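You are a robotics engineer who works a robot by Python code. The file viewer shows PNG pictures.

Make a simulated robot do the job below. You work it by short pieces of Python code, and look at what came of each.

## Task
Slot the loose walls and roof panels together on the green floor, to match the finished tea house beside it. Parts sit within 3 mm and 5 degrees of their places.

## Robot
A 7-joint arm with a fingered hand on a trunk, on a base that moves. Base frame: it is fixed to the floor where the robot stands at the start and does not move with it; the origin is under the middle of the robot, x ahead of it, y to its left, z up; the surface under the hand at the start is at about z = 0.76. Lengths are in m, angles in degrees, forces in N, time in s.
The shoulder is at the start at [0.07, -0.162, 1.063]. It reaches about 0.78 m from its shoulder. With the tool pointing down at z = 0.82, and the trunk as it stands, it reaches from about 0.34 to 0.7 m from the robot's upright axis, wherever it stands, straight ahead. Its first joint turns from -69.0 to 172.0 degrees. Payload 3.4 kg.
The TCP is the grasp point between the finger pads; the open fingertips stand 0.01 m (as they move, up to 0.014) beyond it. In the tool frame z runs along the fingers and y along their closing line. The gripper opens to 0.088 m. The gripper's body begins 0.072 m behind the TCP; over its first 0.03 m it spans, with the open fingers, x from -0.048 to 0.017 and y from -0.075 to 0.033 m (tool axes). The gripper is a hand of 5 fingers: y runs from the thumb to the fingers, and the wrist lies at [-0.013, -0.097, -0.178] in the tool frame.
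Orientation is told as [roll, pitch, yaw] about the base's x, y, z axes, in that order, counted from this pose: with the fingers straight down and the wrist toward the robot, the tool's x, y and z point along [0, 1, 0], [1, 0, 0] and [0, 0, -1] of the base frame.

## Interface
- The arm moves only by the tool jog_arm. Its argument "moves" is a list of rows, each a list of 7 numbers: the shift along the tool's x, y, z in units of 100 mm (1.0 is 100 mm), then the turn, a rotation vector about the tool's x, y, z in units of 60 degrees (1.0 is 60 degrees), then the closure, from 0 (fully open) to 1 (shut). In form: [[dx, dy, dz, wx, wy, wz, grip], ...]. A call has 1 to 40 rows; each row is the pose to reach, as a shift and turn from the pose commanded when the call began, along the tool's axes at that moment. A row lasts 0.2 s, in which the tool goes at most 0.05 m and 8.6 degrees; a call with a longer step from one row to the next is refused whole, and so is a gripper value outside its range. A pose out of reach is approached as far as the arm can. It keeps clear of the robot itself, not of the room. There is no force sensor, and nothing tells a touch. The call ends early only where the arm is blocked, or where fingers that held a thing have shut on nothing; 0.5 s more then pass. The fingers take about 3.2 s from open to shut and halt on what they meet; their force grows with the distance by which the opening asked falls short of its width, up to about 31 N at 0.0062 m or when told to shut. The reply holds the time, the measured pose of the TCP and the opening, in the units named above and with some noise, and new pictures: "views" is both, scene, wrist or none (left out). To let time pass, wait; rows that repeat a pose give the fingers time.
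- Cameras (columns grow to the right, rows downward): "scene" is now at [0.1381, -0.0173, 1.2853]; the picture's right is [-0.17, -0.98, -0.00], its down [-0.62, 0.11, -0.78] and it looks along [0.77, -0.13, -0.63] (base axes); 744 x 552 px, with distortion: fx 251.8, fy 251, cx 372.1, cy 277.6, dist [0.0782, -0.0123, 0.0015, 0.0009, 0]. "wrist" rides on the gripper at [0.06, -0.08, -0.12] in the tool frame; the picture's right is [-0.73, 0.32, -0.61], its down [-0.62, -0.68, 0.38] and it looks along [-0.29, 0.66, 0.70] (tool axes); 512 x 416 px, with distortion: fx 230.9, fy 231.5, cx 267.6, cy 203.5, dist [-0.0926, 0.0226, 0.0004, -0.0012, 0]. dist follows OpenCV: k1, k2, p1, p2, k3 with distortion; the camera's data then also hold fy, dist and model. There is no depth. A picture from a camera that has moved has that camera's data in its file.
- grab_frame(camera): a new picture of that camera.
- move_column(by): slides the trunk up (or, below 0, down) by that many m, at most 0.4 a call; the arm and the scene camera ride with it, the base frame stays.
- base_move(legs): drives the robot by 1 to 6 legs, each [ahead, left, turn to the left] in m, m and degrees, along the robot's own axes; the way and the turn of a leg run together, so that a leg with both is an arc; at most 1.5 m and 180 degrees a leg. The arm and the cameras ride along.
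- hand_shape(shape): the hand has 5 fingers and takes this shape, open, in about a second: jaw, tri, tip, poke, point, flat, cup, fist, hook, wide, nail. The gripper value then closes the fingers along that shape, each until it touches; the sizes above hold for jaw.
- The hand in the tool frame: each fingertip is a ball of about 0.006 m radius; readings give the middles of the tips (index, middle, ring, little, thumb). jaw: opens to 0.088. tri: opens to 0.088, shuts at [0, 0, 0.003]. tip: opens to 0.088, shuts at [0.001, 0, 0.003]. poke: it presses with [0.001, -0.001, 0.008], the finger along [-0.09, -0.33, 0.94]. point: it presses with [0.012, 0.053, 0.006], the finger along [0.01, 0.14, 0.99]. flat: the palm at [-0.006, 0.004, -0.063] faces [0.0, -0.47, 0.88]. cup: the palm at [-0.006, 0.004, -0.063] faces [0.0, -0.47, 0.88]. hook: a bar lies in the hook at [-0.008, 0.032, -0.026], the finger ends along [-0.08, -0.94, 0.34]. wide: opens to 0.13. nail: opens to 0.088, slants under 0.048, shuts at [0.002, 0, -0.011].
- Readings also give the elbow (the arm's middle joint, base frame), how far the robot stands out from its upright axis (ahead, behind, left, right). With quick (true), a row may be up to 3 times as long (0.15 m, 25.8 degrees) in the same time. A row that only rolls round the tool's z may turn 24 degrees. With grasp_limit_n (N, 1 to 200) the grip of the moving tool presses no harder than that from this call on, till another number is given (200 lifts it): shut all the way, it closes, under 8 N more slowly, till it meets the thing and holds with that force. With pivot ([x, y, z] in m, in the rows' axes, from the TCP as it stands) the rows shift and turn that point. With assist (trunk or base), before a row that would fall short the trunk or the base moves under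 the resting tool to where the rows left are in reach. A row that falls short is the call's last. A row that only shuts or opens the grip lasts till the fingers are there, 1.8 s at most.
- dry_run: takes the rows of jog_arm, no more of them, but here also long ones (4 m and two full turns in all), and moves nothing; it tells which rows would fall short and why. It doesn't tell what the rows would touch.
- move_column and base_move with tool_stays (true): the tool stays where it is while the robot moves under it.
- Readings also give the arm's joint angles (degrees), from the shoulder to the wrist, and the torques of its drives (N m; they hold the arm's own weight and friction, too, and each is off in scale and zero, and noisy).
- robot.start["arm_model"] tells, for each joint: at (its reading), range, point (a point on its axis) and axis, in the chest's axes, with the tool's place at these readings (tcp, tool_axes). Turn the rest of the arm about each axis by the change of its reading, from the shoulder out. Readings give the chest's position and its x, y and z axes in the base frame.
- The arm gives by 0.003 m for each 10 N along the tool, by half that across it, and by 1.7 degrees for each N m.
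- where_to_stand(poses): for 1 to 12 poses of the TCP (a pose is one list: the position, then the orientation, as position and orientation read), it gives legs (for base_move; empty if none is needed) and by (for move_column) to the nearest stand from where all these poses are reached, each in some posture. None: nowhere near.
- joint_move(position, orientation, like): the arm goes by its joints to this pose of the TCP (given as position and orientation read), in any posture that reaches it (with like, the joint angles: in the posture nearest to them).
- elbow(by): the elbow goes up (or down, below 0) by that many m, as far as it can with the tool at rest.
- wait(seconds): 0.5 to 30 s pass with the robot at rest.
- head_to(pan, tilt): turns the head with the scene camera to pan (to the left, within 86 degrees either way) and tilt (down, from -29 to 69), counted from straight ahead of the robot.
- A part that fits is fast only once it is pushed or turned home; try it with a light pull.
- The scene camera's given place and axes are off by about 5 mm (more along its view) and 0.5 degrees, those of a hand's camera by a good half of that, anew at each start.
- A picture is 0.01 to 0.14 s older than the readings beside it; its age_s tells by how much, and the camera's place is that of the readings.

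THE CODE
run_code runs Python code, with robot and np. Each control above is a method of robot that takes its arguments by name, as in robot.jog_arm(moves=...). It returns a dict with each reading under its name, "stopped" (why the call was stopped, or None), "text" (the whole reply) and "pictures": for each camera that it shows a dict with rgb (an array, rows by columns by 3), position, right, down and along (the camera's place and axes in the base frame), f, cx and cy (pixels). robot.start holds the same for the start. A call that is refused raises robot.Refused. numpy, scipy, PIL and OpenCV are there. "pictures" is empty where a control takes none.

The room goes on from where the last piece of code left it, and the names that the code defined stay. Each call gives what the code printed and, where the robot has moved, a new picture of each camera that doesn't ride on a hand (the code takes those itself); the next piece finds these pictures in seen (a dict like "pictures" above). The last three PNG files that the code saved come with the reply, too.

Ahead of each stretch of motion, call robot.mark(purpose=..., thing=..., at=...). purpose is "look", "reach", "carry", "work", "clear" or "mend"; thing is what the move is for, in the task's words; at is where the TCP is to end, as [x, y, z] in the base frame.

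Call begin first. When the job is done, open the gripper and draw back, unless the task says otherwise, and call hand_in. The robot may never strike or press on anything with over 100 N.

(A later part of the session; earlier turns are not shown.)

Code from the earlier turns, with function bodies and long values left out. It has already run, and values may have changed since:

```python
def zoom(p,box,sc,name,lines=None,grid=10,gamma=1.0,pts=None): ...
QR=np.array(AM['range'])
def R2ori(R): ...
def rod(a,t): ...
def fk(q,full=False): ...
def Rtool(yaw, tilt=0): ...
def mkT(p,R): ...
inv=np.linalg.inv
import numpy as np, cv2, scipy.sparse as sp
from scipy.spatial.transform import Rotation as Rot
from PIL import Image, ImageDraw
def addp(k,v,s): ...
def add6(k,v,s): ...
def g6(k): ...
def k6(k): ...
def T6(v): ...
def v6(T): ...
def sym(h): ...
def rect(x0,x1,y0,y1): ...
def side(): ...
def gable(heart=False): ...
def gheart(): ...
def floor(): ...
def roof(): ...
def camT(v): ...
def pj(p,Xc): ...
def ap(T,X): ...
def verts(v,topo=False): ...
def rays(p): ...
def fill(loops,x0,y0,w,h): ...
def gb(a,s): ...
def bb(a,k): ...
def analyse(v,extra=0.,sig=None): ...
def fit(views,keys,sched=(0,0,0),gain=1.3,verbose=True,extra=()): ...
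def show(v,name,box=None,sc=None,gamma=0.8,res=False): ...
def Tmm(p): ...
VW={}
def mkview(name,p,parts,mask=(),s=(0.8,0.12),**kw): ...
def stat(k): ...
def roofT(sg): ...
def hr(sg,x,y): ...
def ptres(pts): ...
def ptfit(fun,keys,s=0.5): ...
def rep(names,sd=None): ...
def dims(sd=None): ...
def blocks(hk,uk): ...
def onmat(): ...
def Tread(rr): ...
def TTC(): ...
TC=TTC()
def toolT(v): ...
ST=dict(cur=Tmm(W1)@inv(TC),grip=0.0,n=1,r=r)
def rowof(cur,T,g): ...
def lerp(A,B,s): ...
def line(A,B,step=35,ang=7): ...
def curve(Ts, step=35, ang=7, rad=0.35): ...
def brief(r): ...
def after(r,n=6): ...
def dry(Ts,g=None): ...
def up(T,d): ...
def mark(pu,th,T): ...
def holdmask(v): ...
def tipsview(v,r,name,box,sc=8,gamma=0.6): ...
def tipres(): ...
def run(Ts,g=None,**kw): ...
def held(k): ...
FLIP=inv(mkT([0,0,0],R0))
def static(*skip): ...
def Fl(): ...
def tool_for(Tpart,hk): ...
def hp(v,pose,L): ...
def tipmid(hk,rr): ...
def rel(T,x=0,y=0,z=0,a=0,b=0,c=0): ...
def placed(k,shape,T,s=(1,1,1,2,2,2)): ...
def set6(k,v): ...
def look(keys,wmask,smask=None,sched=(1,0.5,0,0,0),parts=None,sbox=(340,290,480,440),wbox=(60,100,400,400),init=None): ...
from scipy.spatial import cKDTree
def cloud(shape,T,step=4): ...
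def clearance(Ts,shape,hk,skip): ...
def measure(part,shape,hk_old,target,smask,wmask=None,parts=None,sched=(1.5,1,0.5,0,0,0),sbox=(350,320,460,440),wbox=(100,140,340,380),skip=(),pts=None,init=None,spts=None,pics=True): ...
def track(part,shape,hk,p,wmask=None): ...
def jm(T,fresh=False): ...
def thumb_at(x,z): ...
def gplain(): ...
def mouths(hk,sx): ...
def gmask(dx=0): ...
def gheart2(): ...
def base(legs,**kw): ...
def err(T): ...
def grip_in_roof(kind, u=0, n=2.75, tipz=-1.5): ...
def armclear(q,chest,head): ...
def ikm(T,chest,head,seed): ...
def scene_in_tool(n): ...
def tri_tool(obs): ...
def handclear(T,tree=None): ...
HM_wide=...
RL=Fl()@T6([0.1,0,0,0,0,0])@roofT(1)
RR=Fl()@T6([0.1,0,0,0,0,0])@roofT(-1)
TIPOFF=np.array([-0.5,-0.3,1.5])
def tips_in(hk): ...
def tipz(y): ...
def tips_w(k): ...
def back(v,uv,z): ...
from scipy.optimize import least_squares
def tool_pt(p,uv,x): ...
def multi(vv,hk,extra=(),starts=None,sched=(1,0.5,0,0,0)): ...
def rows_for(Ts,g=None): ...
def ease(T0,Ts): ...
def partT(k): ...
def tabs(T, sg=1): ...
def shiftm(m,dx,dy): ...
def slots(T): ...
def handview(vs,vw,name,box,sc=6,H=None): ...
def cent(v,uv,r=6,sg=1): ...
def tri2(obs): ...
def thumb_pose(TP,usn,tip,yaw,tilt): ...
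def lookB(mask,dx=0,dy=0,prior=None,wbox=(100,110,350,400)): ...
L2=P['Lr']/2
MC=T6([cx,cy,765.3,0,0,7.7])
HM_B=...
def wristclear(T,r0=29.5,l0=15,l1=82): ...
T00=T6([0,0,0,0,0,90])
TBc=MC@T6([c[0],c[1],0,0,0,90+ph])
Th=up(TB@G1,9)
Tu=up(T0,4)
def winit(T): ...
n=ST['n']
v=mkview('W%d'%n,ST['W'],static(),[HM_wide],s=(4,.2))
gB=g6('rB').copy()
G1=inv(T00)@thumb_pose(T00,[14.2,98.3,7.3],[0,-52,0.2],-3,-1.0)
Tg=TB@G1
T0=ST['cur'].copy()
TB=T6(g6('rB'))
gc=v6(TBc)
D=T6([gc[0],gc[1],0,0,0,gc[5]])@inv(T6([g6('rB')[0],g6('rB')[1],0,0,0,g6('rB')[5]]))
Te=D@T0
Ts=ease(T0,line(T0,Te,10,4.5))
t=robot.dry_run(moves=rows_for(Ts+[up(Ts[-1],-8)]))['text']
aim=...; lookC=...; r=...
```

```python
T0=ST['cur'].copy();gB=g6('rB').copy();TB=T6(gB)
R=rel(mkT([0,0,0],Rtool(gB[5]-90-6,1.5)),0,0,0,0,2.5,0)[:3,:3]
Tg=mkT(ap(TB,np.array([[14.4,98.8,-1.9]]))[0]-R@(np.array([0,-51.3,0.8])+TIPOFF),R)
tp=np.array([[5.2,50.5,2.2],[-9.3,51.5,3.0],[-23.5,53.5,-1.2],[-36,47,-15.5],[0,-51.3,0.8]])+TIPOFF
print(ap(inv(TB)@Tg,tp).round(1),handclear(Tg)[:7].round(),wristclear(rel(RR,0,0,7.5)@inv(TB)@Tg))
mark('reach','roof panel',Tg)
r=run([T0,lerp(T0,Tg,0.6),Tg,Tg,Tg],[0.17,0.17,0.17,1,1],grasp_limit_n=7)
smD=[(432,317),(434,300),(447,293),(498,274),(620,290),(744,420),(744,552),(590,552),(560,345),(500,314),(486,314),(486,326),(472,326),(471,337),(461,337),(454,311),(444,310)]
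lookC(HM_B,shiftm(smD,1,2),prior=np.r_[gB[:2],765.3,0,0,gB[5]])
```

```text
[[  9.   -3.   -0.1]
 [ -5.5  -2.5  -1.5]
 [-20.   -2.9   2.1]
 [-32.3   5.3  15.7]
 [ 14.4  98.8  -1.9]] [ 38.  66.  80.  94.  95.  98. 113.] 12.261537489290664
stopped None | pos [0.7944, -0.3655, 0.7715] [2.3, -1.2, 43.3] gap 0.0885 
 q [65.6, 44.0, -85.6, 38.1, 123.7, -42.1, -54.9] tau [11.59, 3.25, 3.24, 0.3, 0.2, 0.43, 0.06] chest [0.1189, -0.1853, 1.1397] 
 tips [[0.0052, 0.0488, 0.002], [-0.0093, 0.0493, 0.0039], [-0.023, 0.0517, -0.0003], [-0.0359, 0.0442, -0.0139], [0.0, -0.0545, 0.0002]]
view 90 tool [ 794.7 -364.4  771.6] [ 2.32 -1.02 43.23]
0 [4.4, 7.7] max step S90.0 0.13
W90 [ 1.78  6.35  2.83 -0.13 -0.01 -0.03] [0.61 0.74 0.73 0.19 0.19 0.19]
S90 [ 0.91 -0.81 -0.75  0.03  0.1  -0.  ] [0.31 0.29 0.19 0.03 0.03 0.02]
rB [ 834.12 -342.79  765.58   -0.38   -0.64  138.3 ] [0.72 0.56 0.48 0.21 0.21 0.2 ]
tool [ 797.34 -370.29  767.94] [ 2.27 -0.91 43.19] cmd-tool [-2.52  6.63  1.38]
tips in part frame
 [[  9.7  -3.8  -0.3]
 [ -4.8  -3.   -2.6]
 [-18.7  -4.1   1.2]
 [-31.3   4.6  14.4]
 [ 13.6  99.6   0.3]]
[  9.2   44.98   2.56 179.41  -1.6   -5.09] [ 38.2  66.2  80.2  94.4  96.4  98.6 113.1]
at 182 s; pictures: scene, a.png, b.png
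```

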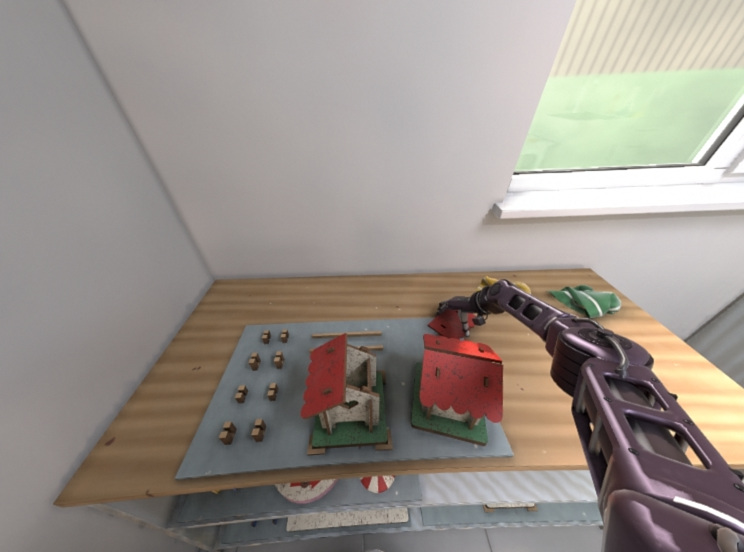

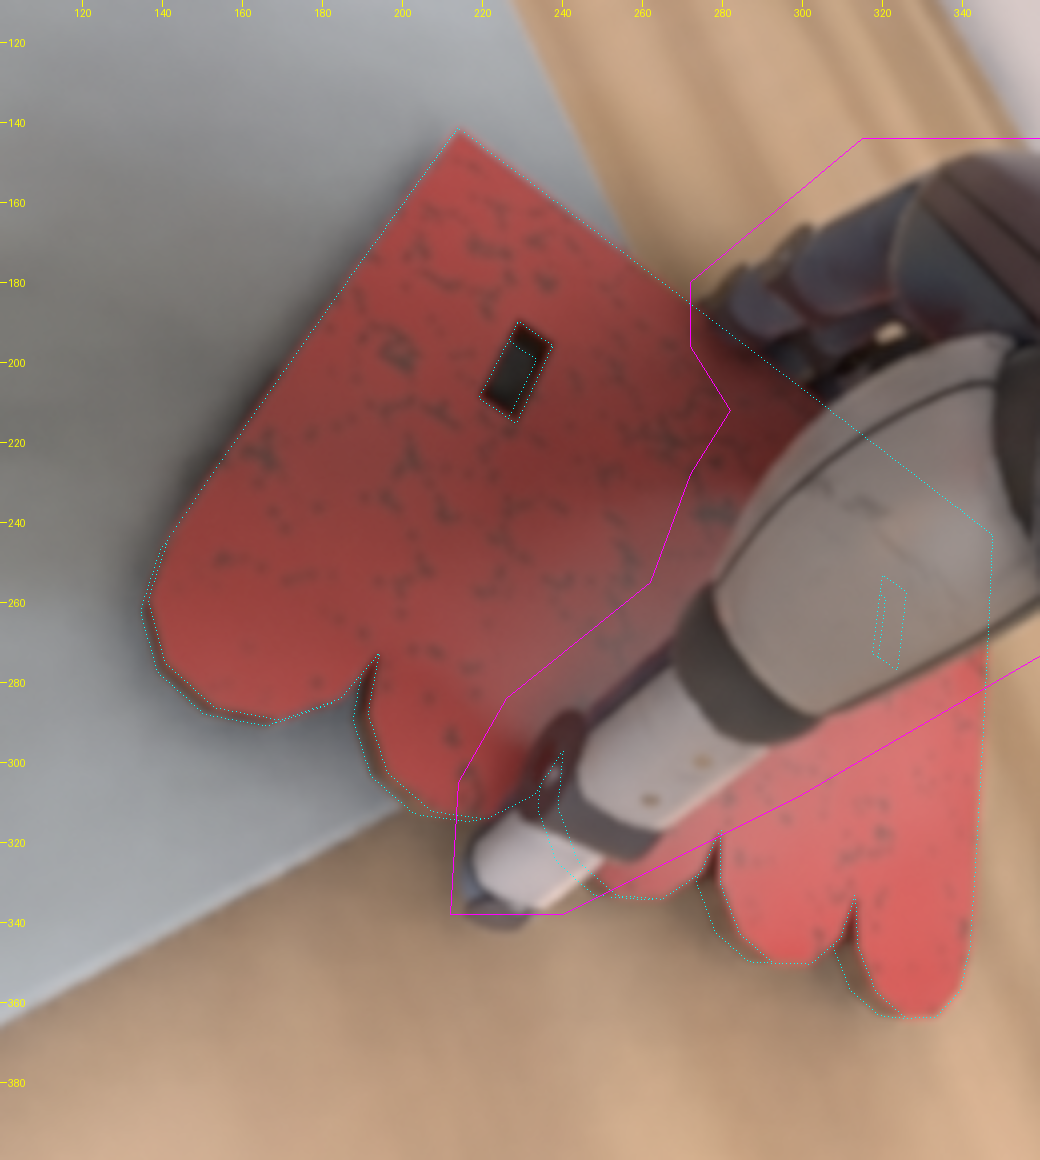

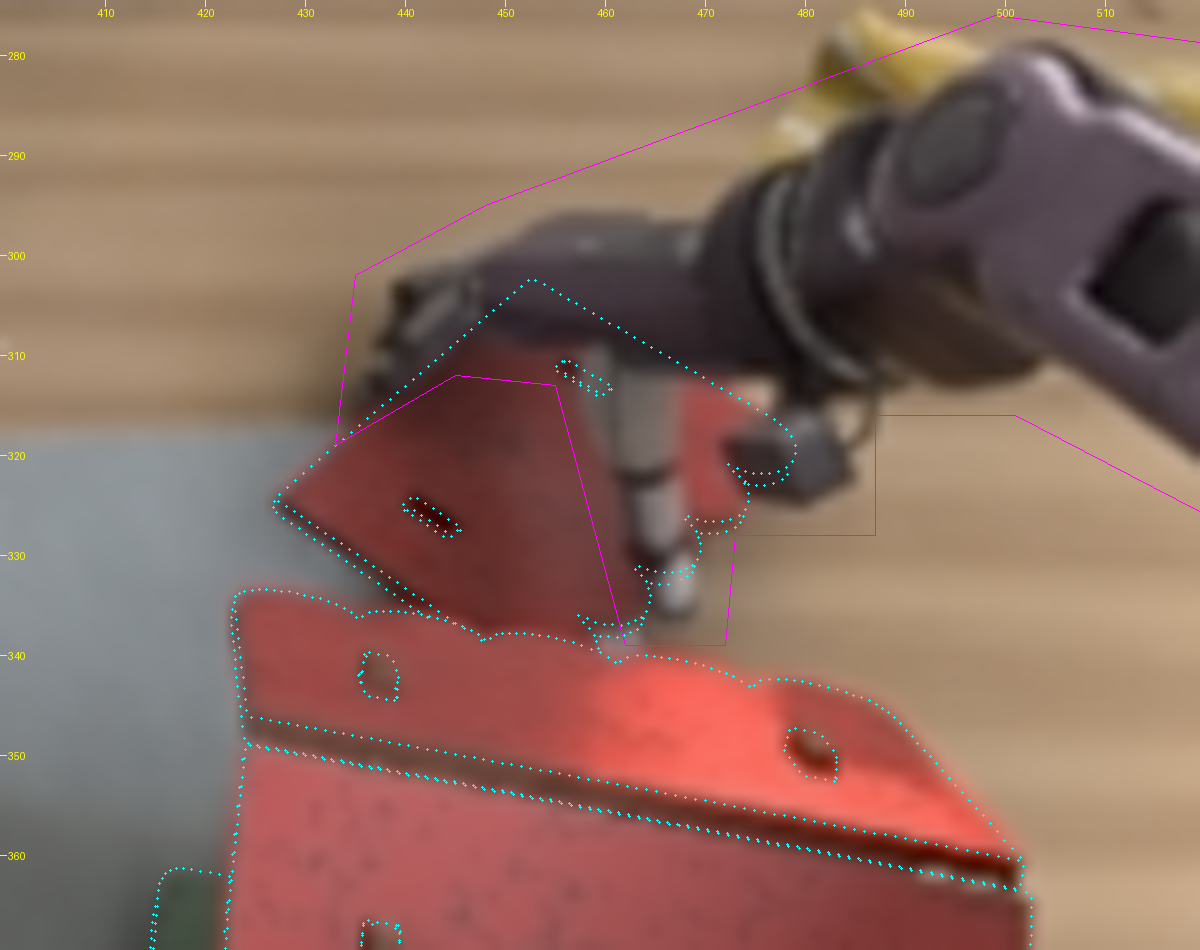

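```python
add6('hB',v6(inv(ST['cur'])@T6(g6('rB'))@inv(FLIP)),[4]*6);print(g6('hB').round(2))
T0=ST['cur'].copy()
mark('carry','roof panel',tool_for(RR,'hB'))
r=run([up(T0,z) for z in(0.3,0.8,2,5,9,12)],grasp_limit_n=5)
HM_B=[(211,344),(213,305),(226,284),(262,250),(272,228),(282,212),(272,196),(272,180),(315,144),(512,144),(512,416),(430,416),(362,268),(300,306),(240,342)]
hk=measure('rB',roof,'hB',T6(g6('rB')),shiftm(smD,2,-1),wmask=HM_B,wbox=(100,110,360,400),sbox=(400,275,520,370));tips_in(hk)
ST['cur']=ST['aim'].copy();print(ap(ST['cur']@T6(g6(hk))@FLIP,np.array([[L2,0,0],[L2-5,95,0],[-L2,0,0],[-L2,90,0]])).round(1))
```

```text
[ -5.24  45.59   2.88   1.54   0.73 -95.09]
stopped None | pos [0.7928, -0.3636, 0.7806] [2.3, -1.3, 43.2] gap 0.0818 
 q [66.8, 45.8, -86.2, 41.4, 122.3, -41.8, -52.3] tau [13.11, 3.61, 3.88, 0.23, 0.29, 0.19, 0.08] chest [0.1194, -0.1858, 1.1408] 
 tips [[0.0052, 0.0488, 0.002], [-0.01, 0.0487, 0.0029], [-0.0231, 0.0494, 0.0002], [-0.0359, 0.0442, -0.0139], [0.0003, -0.0529, 0.0006]]
view 91 tool [ 795.1 -364.   781.1] [ 2.28 -1.29 43.24]
0 [4.5, 8.0] max step W91.0 0.07
W91 [ 0.76  4.03 -2.21 -0.07 -0.01 -0.04] [0.67 1.27 2.24 0.2  0.19 0.2 ]
S91 [ 0.86 -0.81 -0.47  0.01  0.09 -0.01] [0.3  0.29 0.19 0.03 0.02 0.02]
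h91_ [ -5.79  44.64   4.02   4.45   2.08 -95.52] [0.05 0.04 0.09 0.07 0.09 0.03]
part vs target [ 3.44  1.93 12.36  1.04  2.97  0.57] cmd-tool [0.86 4.89 0.06]
tips in part frame
 [[ 10.   -4.8   1.5]
 [ -5.   -3.3  -0.6]
 [-18.3  -2.6   1. ]
 [-31.6   4.3  13.9]
 [ 15.   96.9  -0.4]]
[[ 780.3 -297.   773.6]
 [ 721.5 -371.8  775.4]
 [ 887.2 -390.6  779.2]
 [ 827.9 -458.3  780.7]]
at 183 s; pictures: scene, a.png, b.png
```

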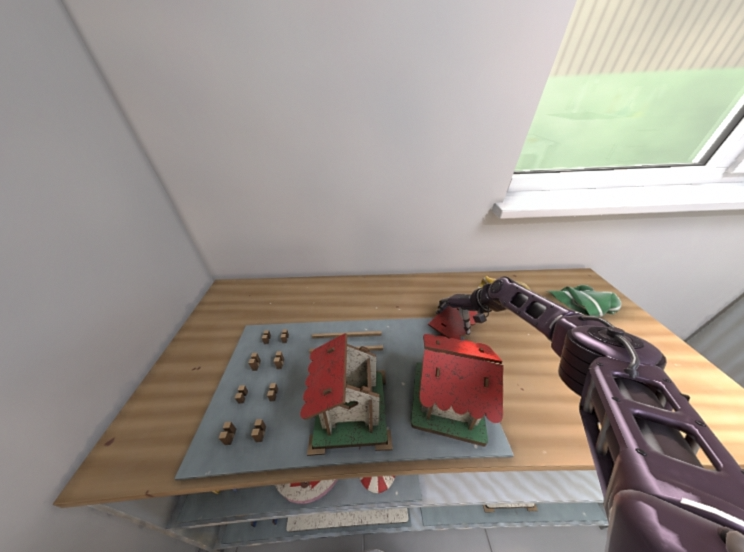

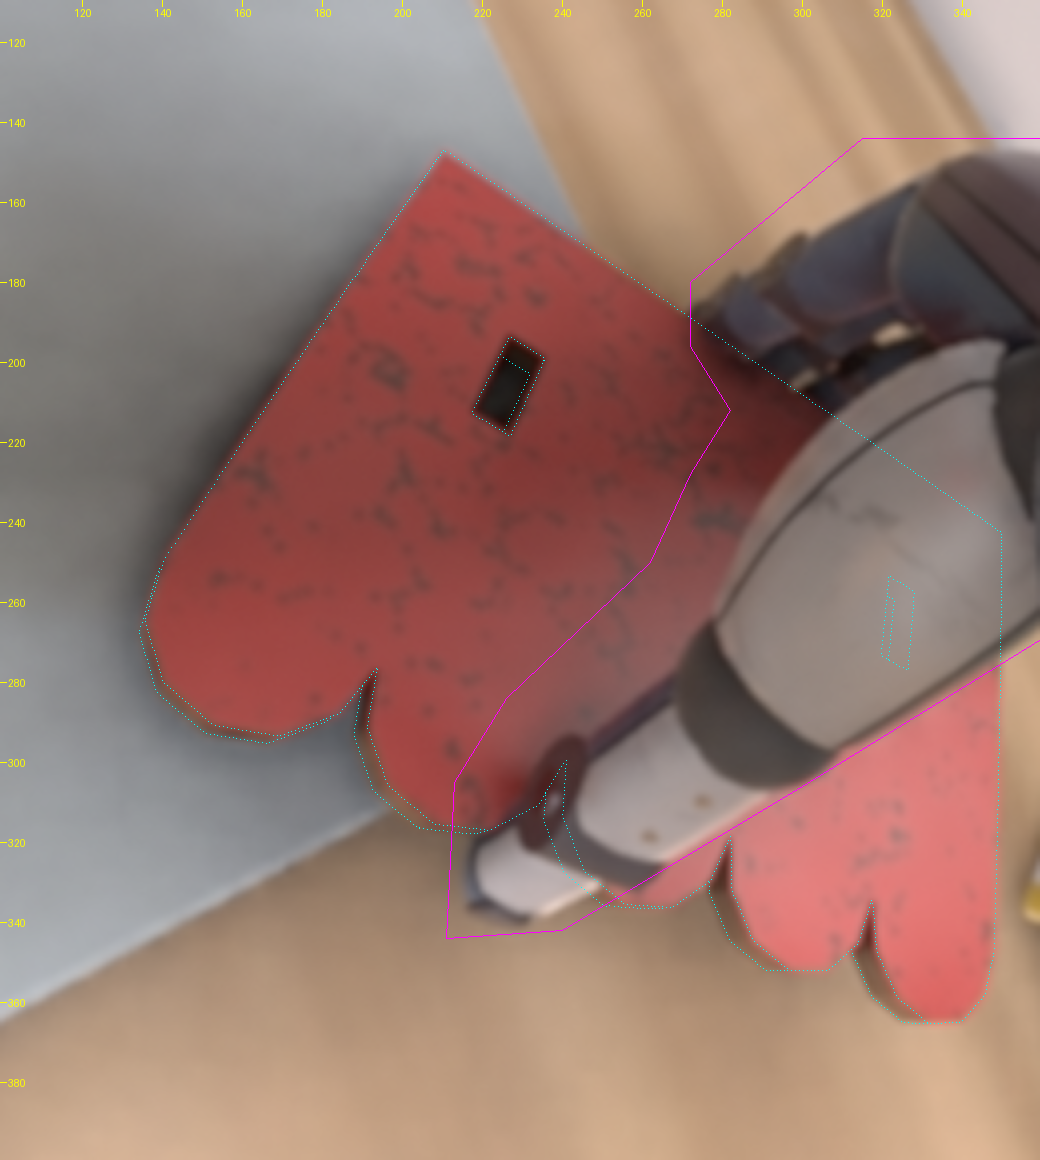

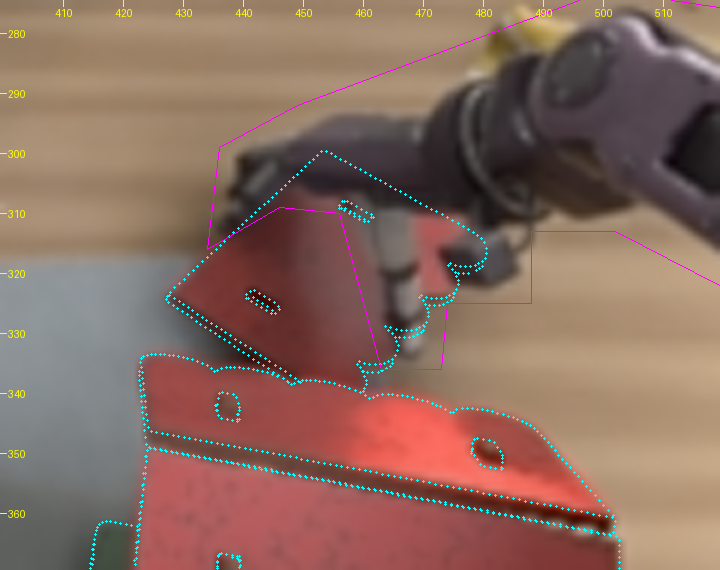

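```python
chest=np.array(ST['r']['chest position']);ca=np.array(ST['r']['chest axes']);head=float(np.degrees(np.arctan2(ca[0,1],ca[0,0])));print(head)
def fkT(q):
    a,b=fk(q);Rz=rod([0,0,1],np.radians(head));return mkT((Rz@a+chest)*1000,Rz@b)
def iknear(T,seed):
    def f(q):
        A=fkT(q);m=np.minimum(q-QR[:,0],QR[:,1]-q);return np.r_[(A[:3,3]-T[:3,3])*3,Rot.from_matrix(A[:3,:3]@T[:3,:3].T).as_rotvec()*900,(q-seed)*0.02,np.maximum(0,15-m)*0.1]
    return least_squares(f,np.array(seed,float),max_nfev=300).x
TREES=[(q[0],cKDTree(cloud(q[1],q[2](None),3))) for q in static('rB')]
def pclear(T,hk):
    c=ap(T,cloud(roof,T6(g6(hk))@FLIP,5));return min((round(float(t.query(c)[0].min())),n) for n,t in TREES),round(c[:,2].min())
def jpath(Ws,hk):
    q=np.array(ST['r']['joint angles']);off=ST['cur'][:3,3]-fkT(q)[:3,3];qs=[]
    for W in Ws:
        q2=iknear(mkT(W[:3,3]-off,W[:3,:3]),q);print('to',W[:3,3].round(),q2.round())
        for s in np.linspace(0,1,9)[1:]:
            qq=q+(q2-q)*s;T=fkT(qq);T[:3,3]+=off;print('   ',T[:3,3].round(),R2ori(T[:3,:3]).round(),pclear(T,hk),int(handclear(T)[:13].min()),int(wristclear(T)),armclear(qq,chest,head)[0])
        q=q2;qs.append(q2)
    return qs
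Th=tool_for(rel(RR,0,0,55),hk);print(R2ori(Th[:3,:3]))
Rm=lerp(ST['cur'],Th,0.3)[:3,:3]
Ws=[mkT([735,-290,1020],Rm),up(Th,30),tool_for(rel(RR,0,0,24),hk)]
qs=jpath(Ws,hk)
```

```text
14.738021912419844
[  8.6511 -36.374   90.3214]
to [ 735. -290. 1020.] [ 90.  62. -83.  80. 117. -57. -29.]
    [ 799. -355.  812.] [ 4. -3. 45.] ((93, 'hf'), 806) 61 113 87
    [ 798. -341.  844.] [ 5. -5. 46.] ((89, 'hr1'), 837) 84 123 104
    [ 794. -329.  876.] [ 6. -6. 48.] ((74, 'hr1'), 866) 105 135 120
    [ 787. -318.  907.] [ 7. -8. 50.] ((69, 'hr1'), 896) 119 150 137
    [ 777. -309.  937.] [ 8. -9. 52.] ((72, 'hr1'), 924) 128 167 153
    [ 765. -301.  967.] [  8. -10.  53.] ((85, 'hr1'), 953) 141 182 170
    [ 751. -295.  994.] [  8. -10.  55.] ((98, 'hg-1'), 980) 155 193 186
    [ 735. -290. 1020.] [  7. -11.  57.] ((106, 'hg-1'), 1006) 167 206 202
to [ 524. -169.  990.] [ 62.  70. -71. 119. 144. -38. -63.]
    [ 713. -269. 1009.] [  8. -14.  63.] ((83, 'hg-1'), 993) 142 185 187
    [ 689. -249. 1001.] [  8. -16.  68.] ((63, 'hg-1'), 981) 119 166 173
    [ 664. -231.  994.] [  8. -20.  73.] ((44, 'hr1'), 972) 98 146 159
    [ 637. -215.  990.] [  9. -23.  77.] ((28, 'hr1'), 965) 81 126 145
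    [ 610. -201.  987.] [  9. -26.  81.] ((21, 'hr-1'), 960) 64 108 132
    [ 582. -188.  986.] [  9. -30.  84.] ((20, 'hr-1'), 957) 53 93 120
    [ 553. -178.  988.] [  9. -33.  88.] ((29, 'hr-1'), 956) 51 84 110
    [ 524. -169.  990.] [  9. -36.  90.] ((42, 'hr-1'), 956) 60 79 101
to [ 522. -151.  935.] [ 56.  65. -73. 116. 142. -34. -70.]
    [ 524. -166.  984.] [  9. -36.  90.] ((42, 'hr-1'), 950) 54 73 94
    [ 525. -164.  977.] [  9. -36.  90.] ((41, 'hr-1'), 943) 49 66 88
    [ 525. -162.  970.] [  9. -36.  90.] ((40, 'hr-1'), 936) 45 59 81
    [ 524. -160.  963.] [  9. -36.  90.] ((41, 'hr-1'), 929) 40 52 74
    [ 524. -158.  956.] [  9. -36.  90.] ((35, 'pF'), 922) 36 45 67
    [ 523. -155.  949.] [  9. -36.  90.] ((28, 'pF'), 915) 32 38 60
    [ 523. -153.  942.] [  9. -36.  90.] ((21, 'pF'), 908) 28 32 53
    [ 522. -151.  935.] [  9. -36.  90.] ((14, 'pF'), 901) 25 25 46
at 183 s; pictures: none, as the robot has not moved
```

```python
def jm(T,fresh=False,like=None):
    if fresh or ST.get('jm') is None: ST['jm']=Tread(ST['r'])
    D=inv(ST['cur'])@T;A=ST['jm']@D
    r=robot.joint_move(position=[float(x) for x in A[:3,3]/1000],orientation=[float(x) for x in R2ori(A[:3,:3])],like=[float(x) for x in (ST['r']['joint angles'] if like is None else like)])
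    ST['jm']=A;ST['cmd']=ST['cmd']@D;ST['aim']=T.copy();print('asked',np.round(A[:3,3],1),np.round(R2ori(A[:3,:3]),1),'t',r['time']);after(r);ST['cur']=T.copy();return r
Rm=lerp(ST['cur'],Th,0.4)[:3,:3]
W1=mkT([710,-205,1025],Rm);W2=mkT([524,-162,1000],Th[:3,:3])
qs=jpath([W1,W2],hk)
q=np.array(ST['r']['joint angles']);off=ST['cur'][:3,3]-fkT(q)[:3,3];q1=q+(qs[0]-q)*0.1;T1=fkT(q1);T1[:3,3]+=off
W0=ST['W'];r=jm(T1,fresh=True,like=q1)
track('rB',roof,hk,ST['W'],HM_B);print(g6(hk).round(2));tips_in('hT')
d=np.abs(ST['W']['rgbf']-W0['rgbf']).mean(2)
Image.fromarray(np.hstack([ST['W']['rgb'],np.repeat(np.clip(d*6,0,255).astype(np.uint8)[:,:,None],3,2)])).save('a.png')
```

```text
to [ 710. -205. 1025.] [ 90.  57. -84.  88. 115. -49. -21.]
    [ 799. -342.  812.] [ 4. -4. 45.] ((92, 'hf'), 806) 59 111 83
    [ 797. -316.  844.] [ 6. -6. 47.] ((86, 'hr1'), 836) 81 120 97
    [ 791. -292.  877.] [ 7. -8. 49.] ((68, 'hr1'), 866) 102 131 111
    [ 782. -270.  910.] [  8. -10.  52.] ((57, 'hr1'), 895) 110 143 126
    [ 768. -250.  941.] [  8. -11.  54.] ((63, 'hr1'), 925) 119 159 142
    [ 752. -233.  971.] [  9. -13.  57.] ((76, 'hr1'), 954) 131 170 157
    [ 732. -218.  999.] [  9. -14.  59.] ((89, 'hr1'), 981) 140 180 173
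    [ 710. -205. 1025.] [  8. -14.  62.] ((98, 'hr1'), 1007) 149 190 188
to [ 524. -162. 1000.] [ 64.  69. -70. 119. 142. -37. -60.]
    [ 687. -196. 1016.] [  9. -17.  66.] ((78, 'hr1'), 995) 130 171 176
    [ 664. -188. 1008.] [ 10. -19.  70.] ((62, 'hr1'), 985) 111 154 164
    [ 641. -181. 1003.] [ 10. -22.  74.] ((50, 'hr1'), 977) 94 137 153
    [ 617. -175. 1000.] [ 10. -25.  78.] ((44, 'hr-1'), 972) 79 122 142
    [ 594. -171.  998.] [ 10. -28.  81.] ((42, 'hr-1'), 968) 68 109 133
    [ 570. -167.  997.] [ 10. -31.  85.] ((44, 'hr-1'), 966) 63 99 125
    [ 547. -164.  998.] [  9. -34.  88.] ((46, 'hr-1'), 965) 63 92 118
    [ 524. -162. 1000.] [  9. -36.  90.] ((53, 'hr-1'), 966) 69 89 111
asked [ 794.6 -341.2  806.1] [ 3.7 -3.7 44.8] t 184.8
stopped None | pos [0.795, -0.3408, 0.8062] [3.7, -3.9, 44.9] gap 0.0884 
 q [68.8, 47.9, -85.8, 48.4, 121.0, -41.3, -48.5] tau [12.51, 3.38, 4.36, 0.27, 0.35, 0.37, 0.12] chest [0.1193, -0.1858, 1.1408] 
 tips [[0.0052, 0.0488, 0.002], [-0.0086, 0.0477, 0.0039], [-0.0231, 0.0494, 0.0002], [-0.0359, 0.0442, -0.0139], [-0.0007, -0.0544, 0.0008]]
view 92 tool [ 795.2 -340.1  807. ] [ 3.71 -3.9  44.94]
[ -5.79  45.     3.77   4.18   1.78 -95.62] 4.2
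[ -5.79  44.64   4.02   4.45   2.08 -95.52]
tips in part frame
 [[ 10.   -4.5   1.1]
 [ -3.4  -2.1  -1.8]
 [-18.2  -2.3   0.8]
 [-31.4   4.6  13.8]
 [ 14.4  98.8  -0.6]]
at 185 s; pictures: scene, a.png
```

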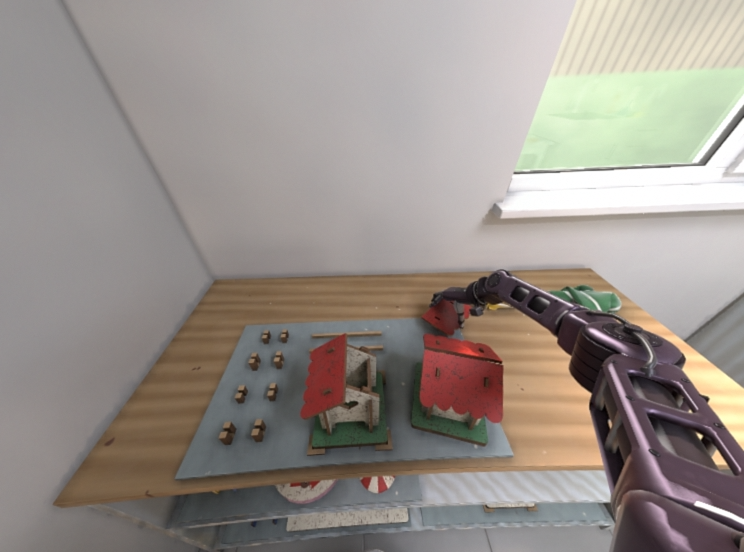

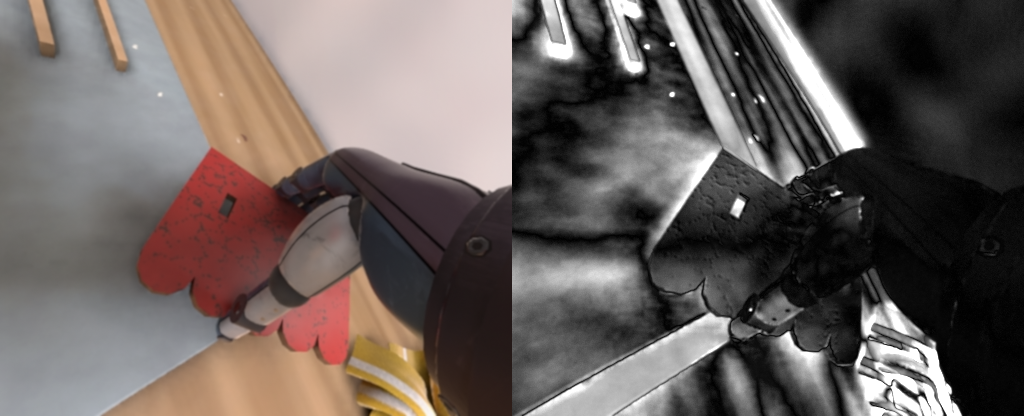

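```python
set6(hk,g6('hT'))
r=jm(W1,like=qs[0]);track('rB',roof,hk,ST['W'],HM_B);tips_in('hT')
if np.abs(g6('hT')-g6(hk)).max()<3:
    qq=jpath([W2],hk)
    r=jm(W2,like=qq[0]);track('rB',roof,hk,ST['W'],HM_B);tips_in('hT');print(r['elbow'])
zoom(ST['W'],(0,0,512,416),2,'a.png',grid=50)
zoom(ST['S'],(280,260,520,470),5,'b.png',grid=20)
```

```text
asked [ 704.3 -199.6 1026.1] [  8.3 -14.8  61.6] t 186.5
stopped None | pos [0.7044, -0.2002, 1.0264] [8.3, -14.7, 61.5] gap 0.0877 
 q [87.1, 56.8, -79.0, 89.6, 111.4, -50.9, -19.2] tau [11.48, 0.04, 6.44, -0.31, 0.35, 0.52, 0.09] chest [0.1184, -0.1847, 1.1367] 
 tips [[0.0052, 0.0488, 0.002], [-0.0086, 0.0477, 0.0039], [-0.0231, 0.0494, 0.0002], [-0.0359, 0.0442, -0.0139], [-0.001, -0.0552, -0.0009]]
view 93 tool [ 704.8 -199.4 1026.7] [  8.46 -14.54  61.52]
[ -5.71  44.76   4.     3.47   1.45 -95.85] 7.0
tips in part frame
 [[  9.9  -4.8   1.2]
 [ -3.6  -2.3  -1.6]
 [-18.4  -2.4   1.3]
 [-31.4   4.4  14.4]
 [ 14.3  99.4   1.8]]
to [ 524. -162. 1000.] [ 60.  68. -65. 120. 139. -38. -56.]
    [ 687. -196. 1016.] [  9. -17.  66.] ((79, 'hr1'), 995) 130 171 173
    [ 664. -188. 1009.] [  9. -19.  70.] ((62, 'hr1'), 985) 112 154 162
    [ 641. -181. 1004.] [ 10. -22.  74.] ((50, 'hr1'), 978) 94 138 151
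    [ 618. -176. 1000.] [ 10. -25.  78.] ((44, 'hr-1'), 972) 79 122 142
    [ 594. -171.  998.] [ 10. -28.  82.] ((42, 'hr-1'), 968) 69 109 133
    [ 571. -167.  997.] [ 10. -31.  85.] ((45, 'hr-1'), 966) 64 99 125
    [ 547. -164.  998.] [  9. -34.  88.] ((47, 'hr-1'), 965) 63 92 119
    [ 524. -162. 1000.] [  9. -36.  90.] ((53, 'hr-1'), 966) 69 89 113
asked [ 518.4 -156.5 1000.4] [  8.3 -36.7  90.5] t 188.6
stopped None | pos [0.5175, -0.1556, 1.0002] [8.1, -36.5, 90.7] gap 0.0874 
 q [57.7, 67.9, -62.6, 120.3, 137.1, -38.4, -55.7] tau [8.97, 3.57, 5.22, 0.59, 0.39, 0.45, 0.15] chest [0.1186, -0.1841, 1.1366] 
 tips [[0.0052, 0.0488, 0.002], [-0.0086, 0.0477, 0.0039], [-0.0231, 0.0494, 0.0002], [-0.0359, 0.0442, -0.0139], [-0.0005, -0.0552, -0.0014]]
view 94 tool [ 519.1 -154.6 1000.7] [  8.27 -36.42  90.7 ]
[ -5.82  44.71   4.06   3.54   1.23 -95.14] 7.2
tips in part frame
 [[ 10.1  -4.7   1.3]
 [ -3.4  -2.4  -1.5]
 [-18.2  -2.7   1.3]
 [-31.3   3.9  14.5]
 [ 13.6  99.4   2.7]]
[0.4164, -0.5587, 1.0741]
at 189 s; pictures: scene, a.png, b.png
```

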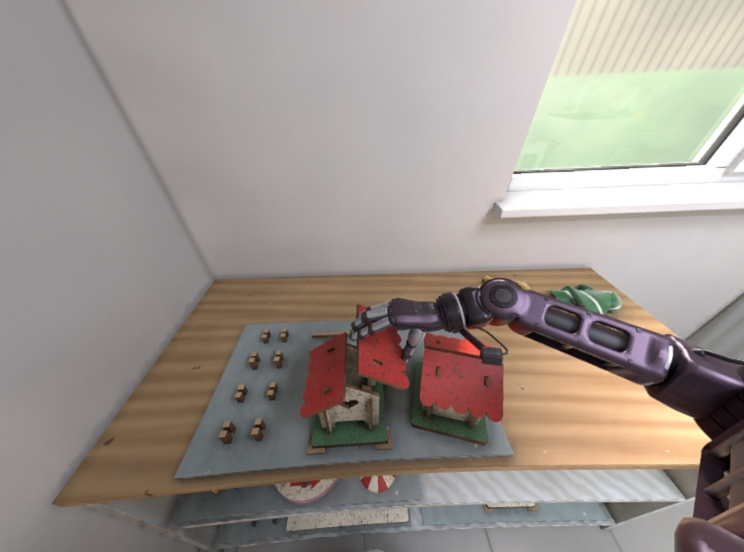

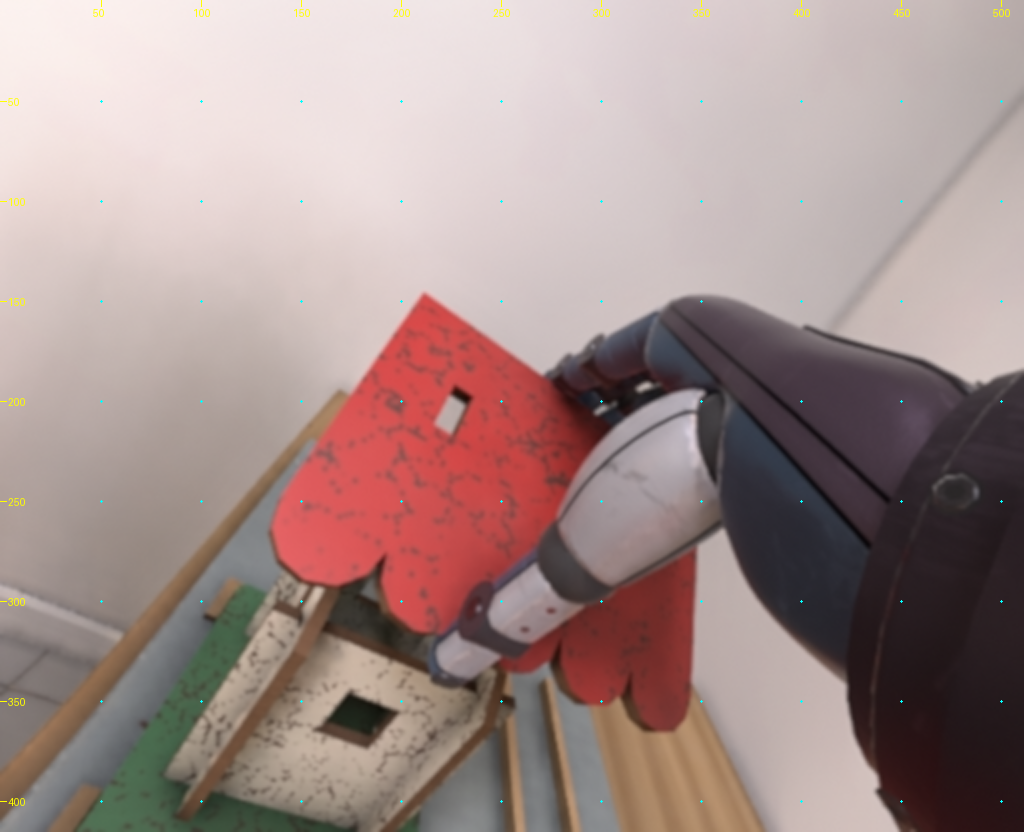

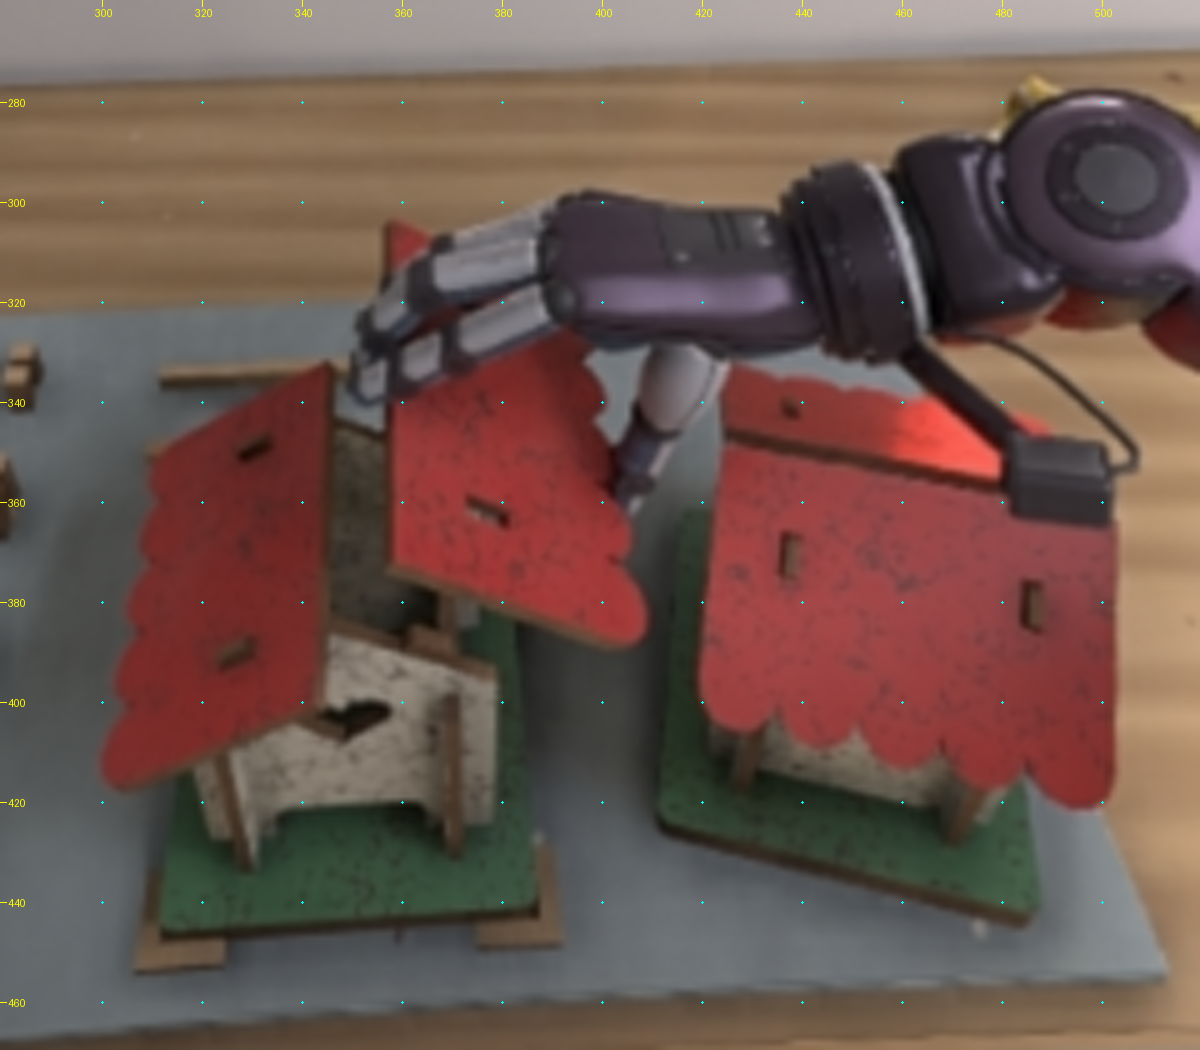

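```python
smE=[(347,342),(348,320),(366,305),(392,296),(436,298),(445,290),(480,284),(500,275),(744,350),(744,552),(670,552),(650,400),(510,335),(510,356),(504,367),(479,366),(478,350),(460,334),(427,334),(408,364),(400,362),(402,345),(408,331),(392,329),(358,342)]
HM_D=[(211,346),(213,318),(228,288),(262,262),(272,228),(284,212),(270,192),(272,180),(315,144),(512,144),(512,416),(430,416),(362,268),(306,302),(262,332),(228,348)]
hk=measure('rB',roof,'hT',RR,smE,wmask=HM_D,init=[0,0,0],wbox=(60,130,380,416),sbox=(290,290,430,460));tips_in(hk)
vv=[VW['W94'],VW['S94'],VW['W71'],VW['S71']]
sd=fit(vv,sum([k6(v['name']) for v in vv],[])+k6(hk)+k6('pN')+k6('pF')+k6('pA'),sched=(0.5,0,0),gain=1.1,verbose=False)
rep(['pN','pF','pA',hk,'W94'],sd);print(tabs(RR,-1));ST['cur']=toolT(VW['W94']);print(err(RR).round(2),'A',v6(inv(RL)@partT('pA')).round(2))
handview(VW['S94'],VW['W94'],'c.png',(340,265,540,385),6)
```

```text
0 [11.9, 7.7] max step W94.1 0.16
W94 [ 2.4  -4.6  -4.7  -0.51 -0.11 -0.46] [0.2  0.25 0.17 0.05 0.06 0.05]
S94 [ 0.09 -1.76 -0.47 -0.07  0.15 -0.04] [0.29 0.27 0.19 0.03 0.02 0.02]
h94_ [ -5.8   44.7    4.03   3.55   1.2  -95.16] [0.03 0.03 0.04 0.04 0.05 0.02]
part vs target [  4.83 -34.85  85.54  -0.27  -0.4   -0.04] cmd-tool [ 2.93  2.91 -4.18]
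tips in part frame
 [[ 10.1  -4.7   1.3]
 [ -3.4  -2.4  -1.5]
 [-18.2  -2.7   1.3]
 [-31.4   3.9  14.4]
 [ 13.6  99.4   2.7]]
pN [-42.76  -0.64  -0.22   0.08   0.13   0.12] [0.12 0.25 0.21 0.15 0.05 0.09]
pF [42.16 -0.52  0.24 -0.19 -0.01  0.07] [0.47 0.45 0.31 0.24 0.21 0.33]
pA [  0.18   0.68 156.86 -35.21   0.04   0.42] [0.06 0.09 0.15 0.09 0.1  0.05]
h94_ [ -5.81  44.69   4.05   3.53   1.23 -95.15] [0.03 0.03 0.04 0.04 0.05 0.02]
W94 [ 0.68 -1.06 -4.89 -0.26  0.11 -0.18] [0.19 0.26 0.17 0.05 0.05 0.05]
pN u 39.66 45.26 s 29.14 44.91 top 10.6
pF u -44.89 -39.29 s 28.17 43.93 top 10.67
[[ 42.4595  37.0285  10.6024]
 [-42.0882  36.0458  10.6686]]
[  4.23 -32.44  83.87  -0.64  -0.5   -0.19] A [ 0.08  0.85 -0.56 -0.28 -0.21  0.37]
at 189 s; pictures: a.png, b.png, c.png
```

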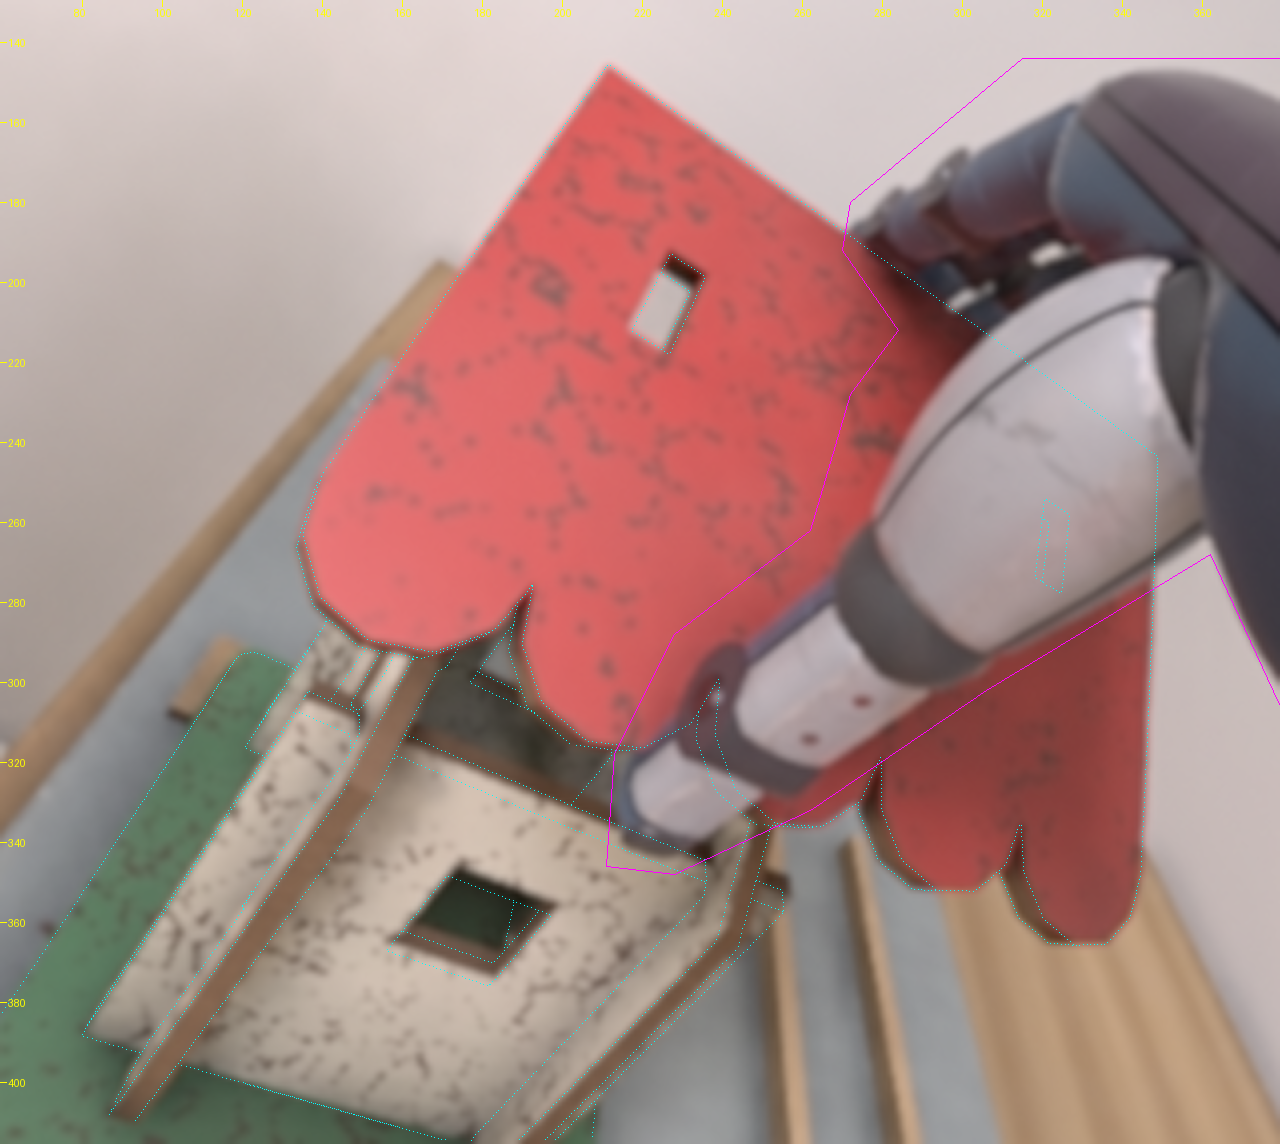

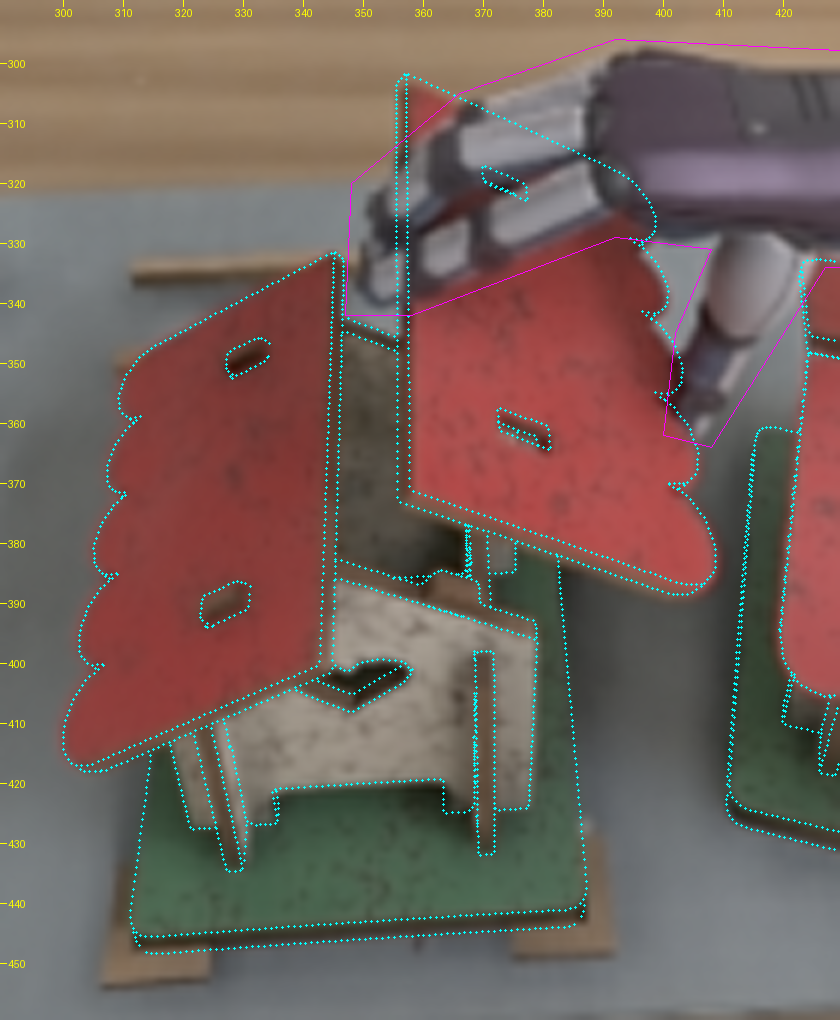

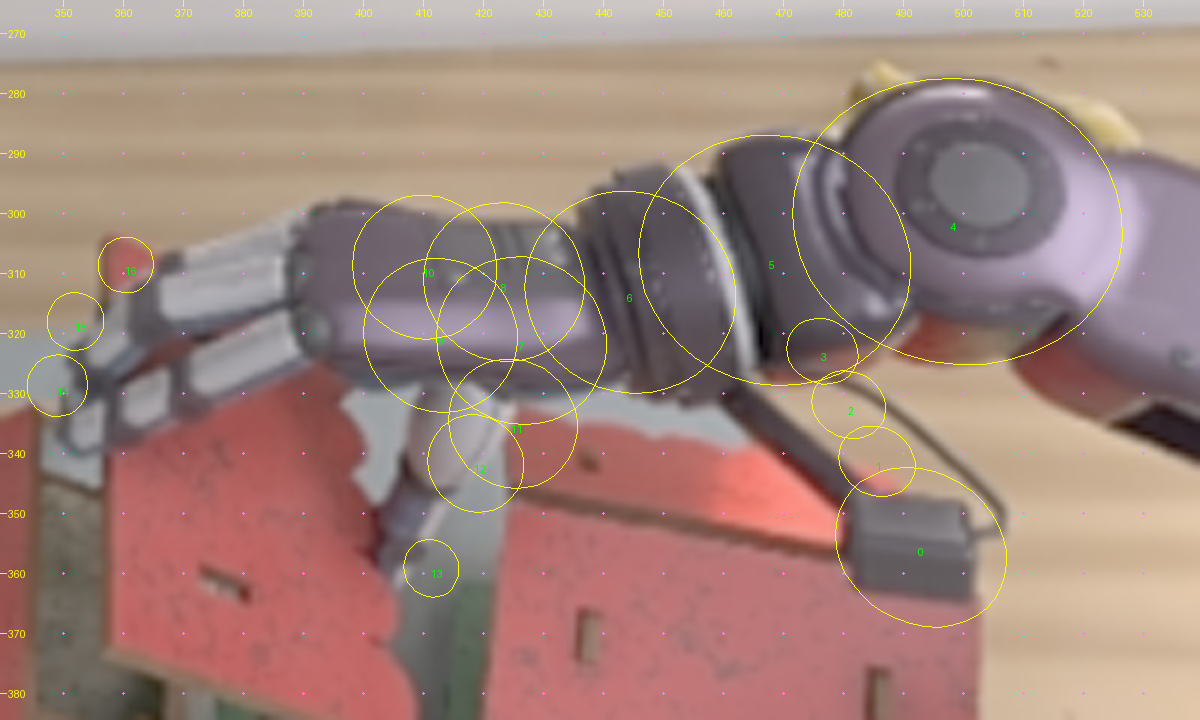

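```python
pN0=np.array([-42.66,0.4,-0.31,0.36,0.18,0.2]);pF0=np.array([42.2,-0.07,0.01,-0.05,0.19,-0.13]);set6('pN',pN0);set6('pF',pF0)
def multiW(n,starts,sched=(1.5,1,0.5,0,0)):
    vv=[VW['W%d'%n],VW['S%d'%n]];ks=k6('W%d'%n);res=[]
    for d in starts:
        set6('W%d'%n,np.r_[d,0,0,0][:6]);fit(vv,ks,sched=sched,gain=1.2,verbose=False);e=[analyse(v)['rms'] for v in vv];res.append((np.hypot(*e),g6('W%d'%n).copy()));print(np.round(e,2),g6('W%d'%n).round(2))
    set6('W%d'%n,min(res,key=lambda a:a[0])[1]);sd=fit(vv,ks+k6('S%d'%n)+k6(hk),sched=(0,0,0),gain=1.1,verbose=False);ST['cur']=toolT(vv[0]);print([round(analyse(v)['rms'],2) for v in vv],g6('W%d'%n).round(2),g6('S%d'%n).round(2))
set6('S94',g6('S90'))
multiW(94,[(0,0,-3),(-1,2,-3),(0,3,-5),(-2,2,0)])
print(err(RR).round(2))
show(VW['W94'],'a.png',box=(60,250,280,416),sc=5);show(VW['S94'],'b.png',box=(290,290,430,460),sc=6)
```

```text
[7.52 7.18] [-0.18  0.78 -4.55 -0.16  0.25  0.02]
[7.52 7.19] [-0.14  0.72 -4.44 -0.19  0.23  0.02]
[7.58 7.19] [ 0.12  0.62 -4.37 -0.22  0.16  0.01]
[7.56 7.18] [-0.41  0.78 -4.49 -0.17  0.28  0.  ]
[7.37, 7.16] [ 0.14  0.93 -4.35 -0.17  0.19  0.06] [ 1.05 -1.36 -0.33 -0.04  0.08 -0.  ]
[  3.39 -31.44  82.53  -0.8   -0.63  -0.34]
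at 189 s; pictures: a.png, b.png
```

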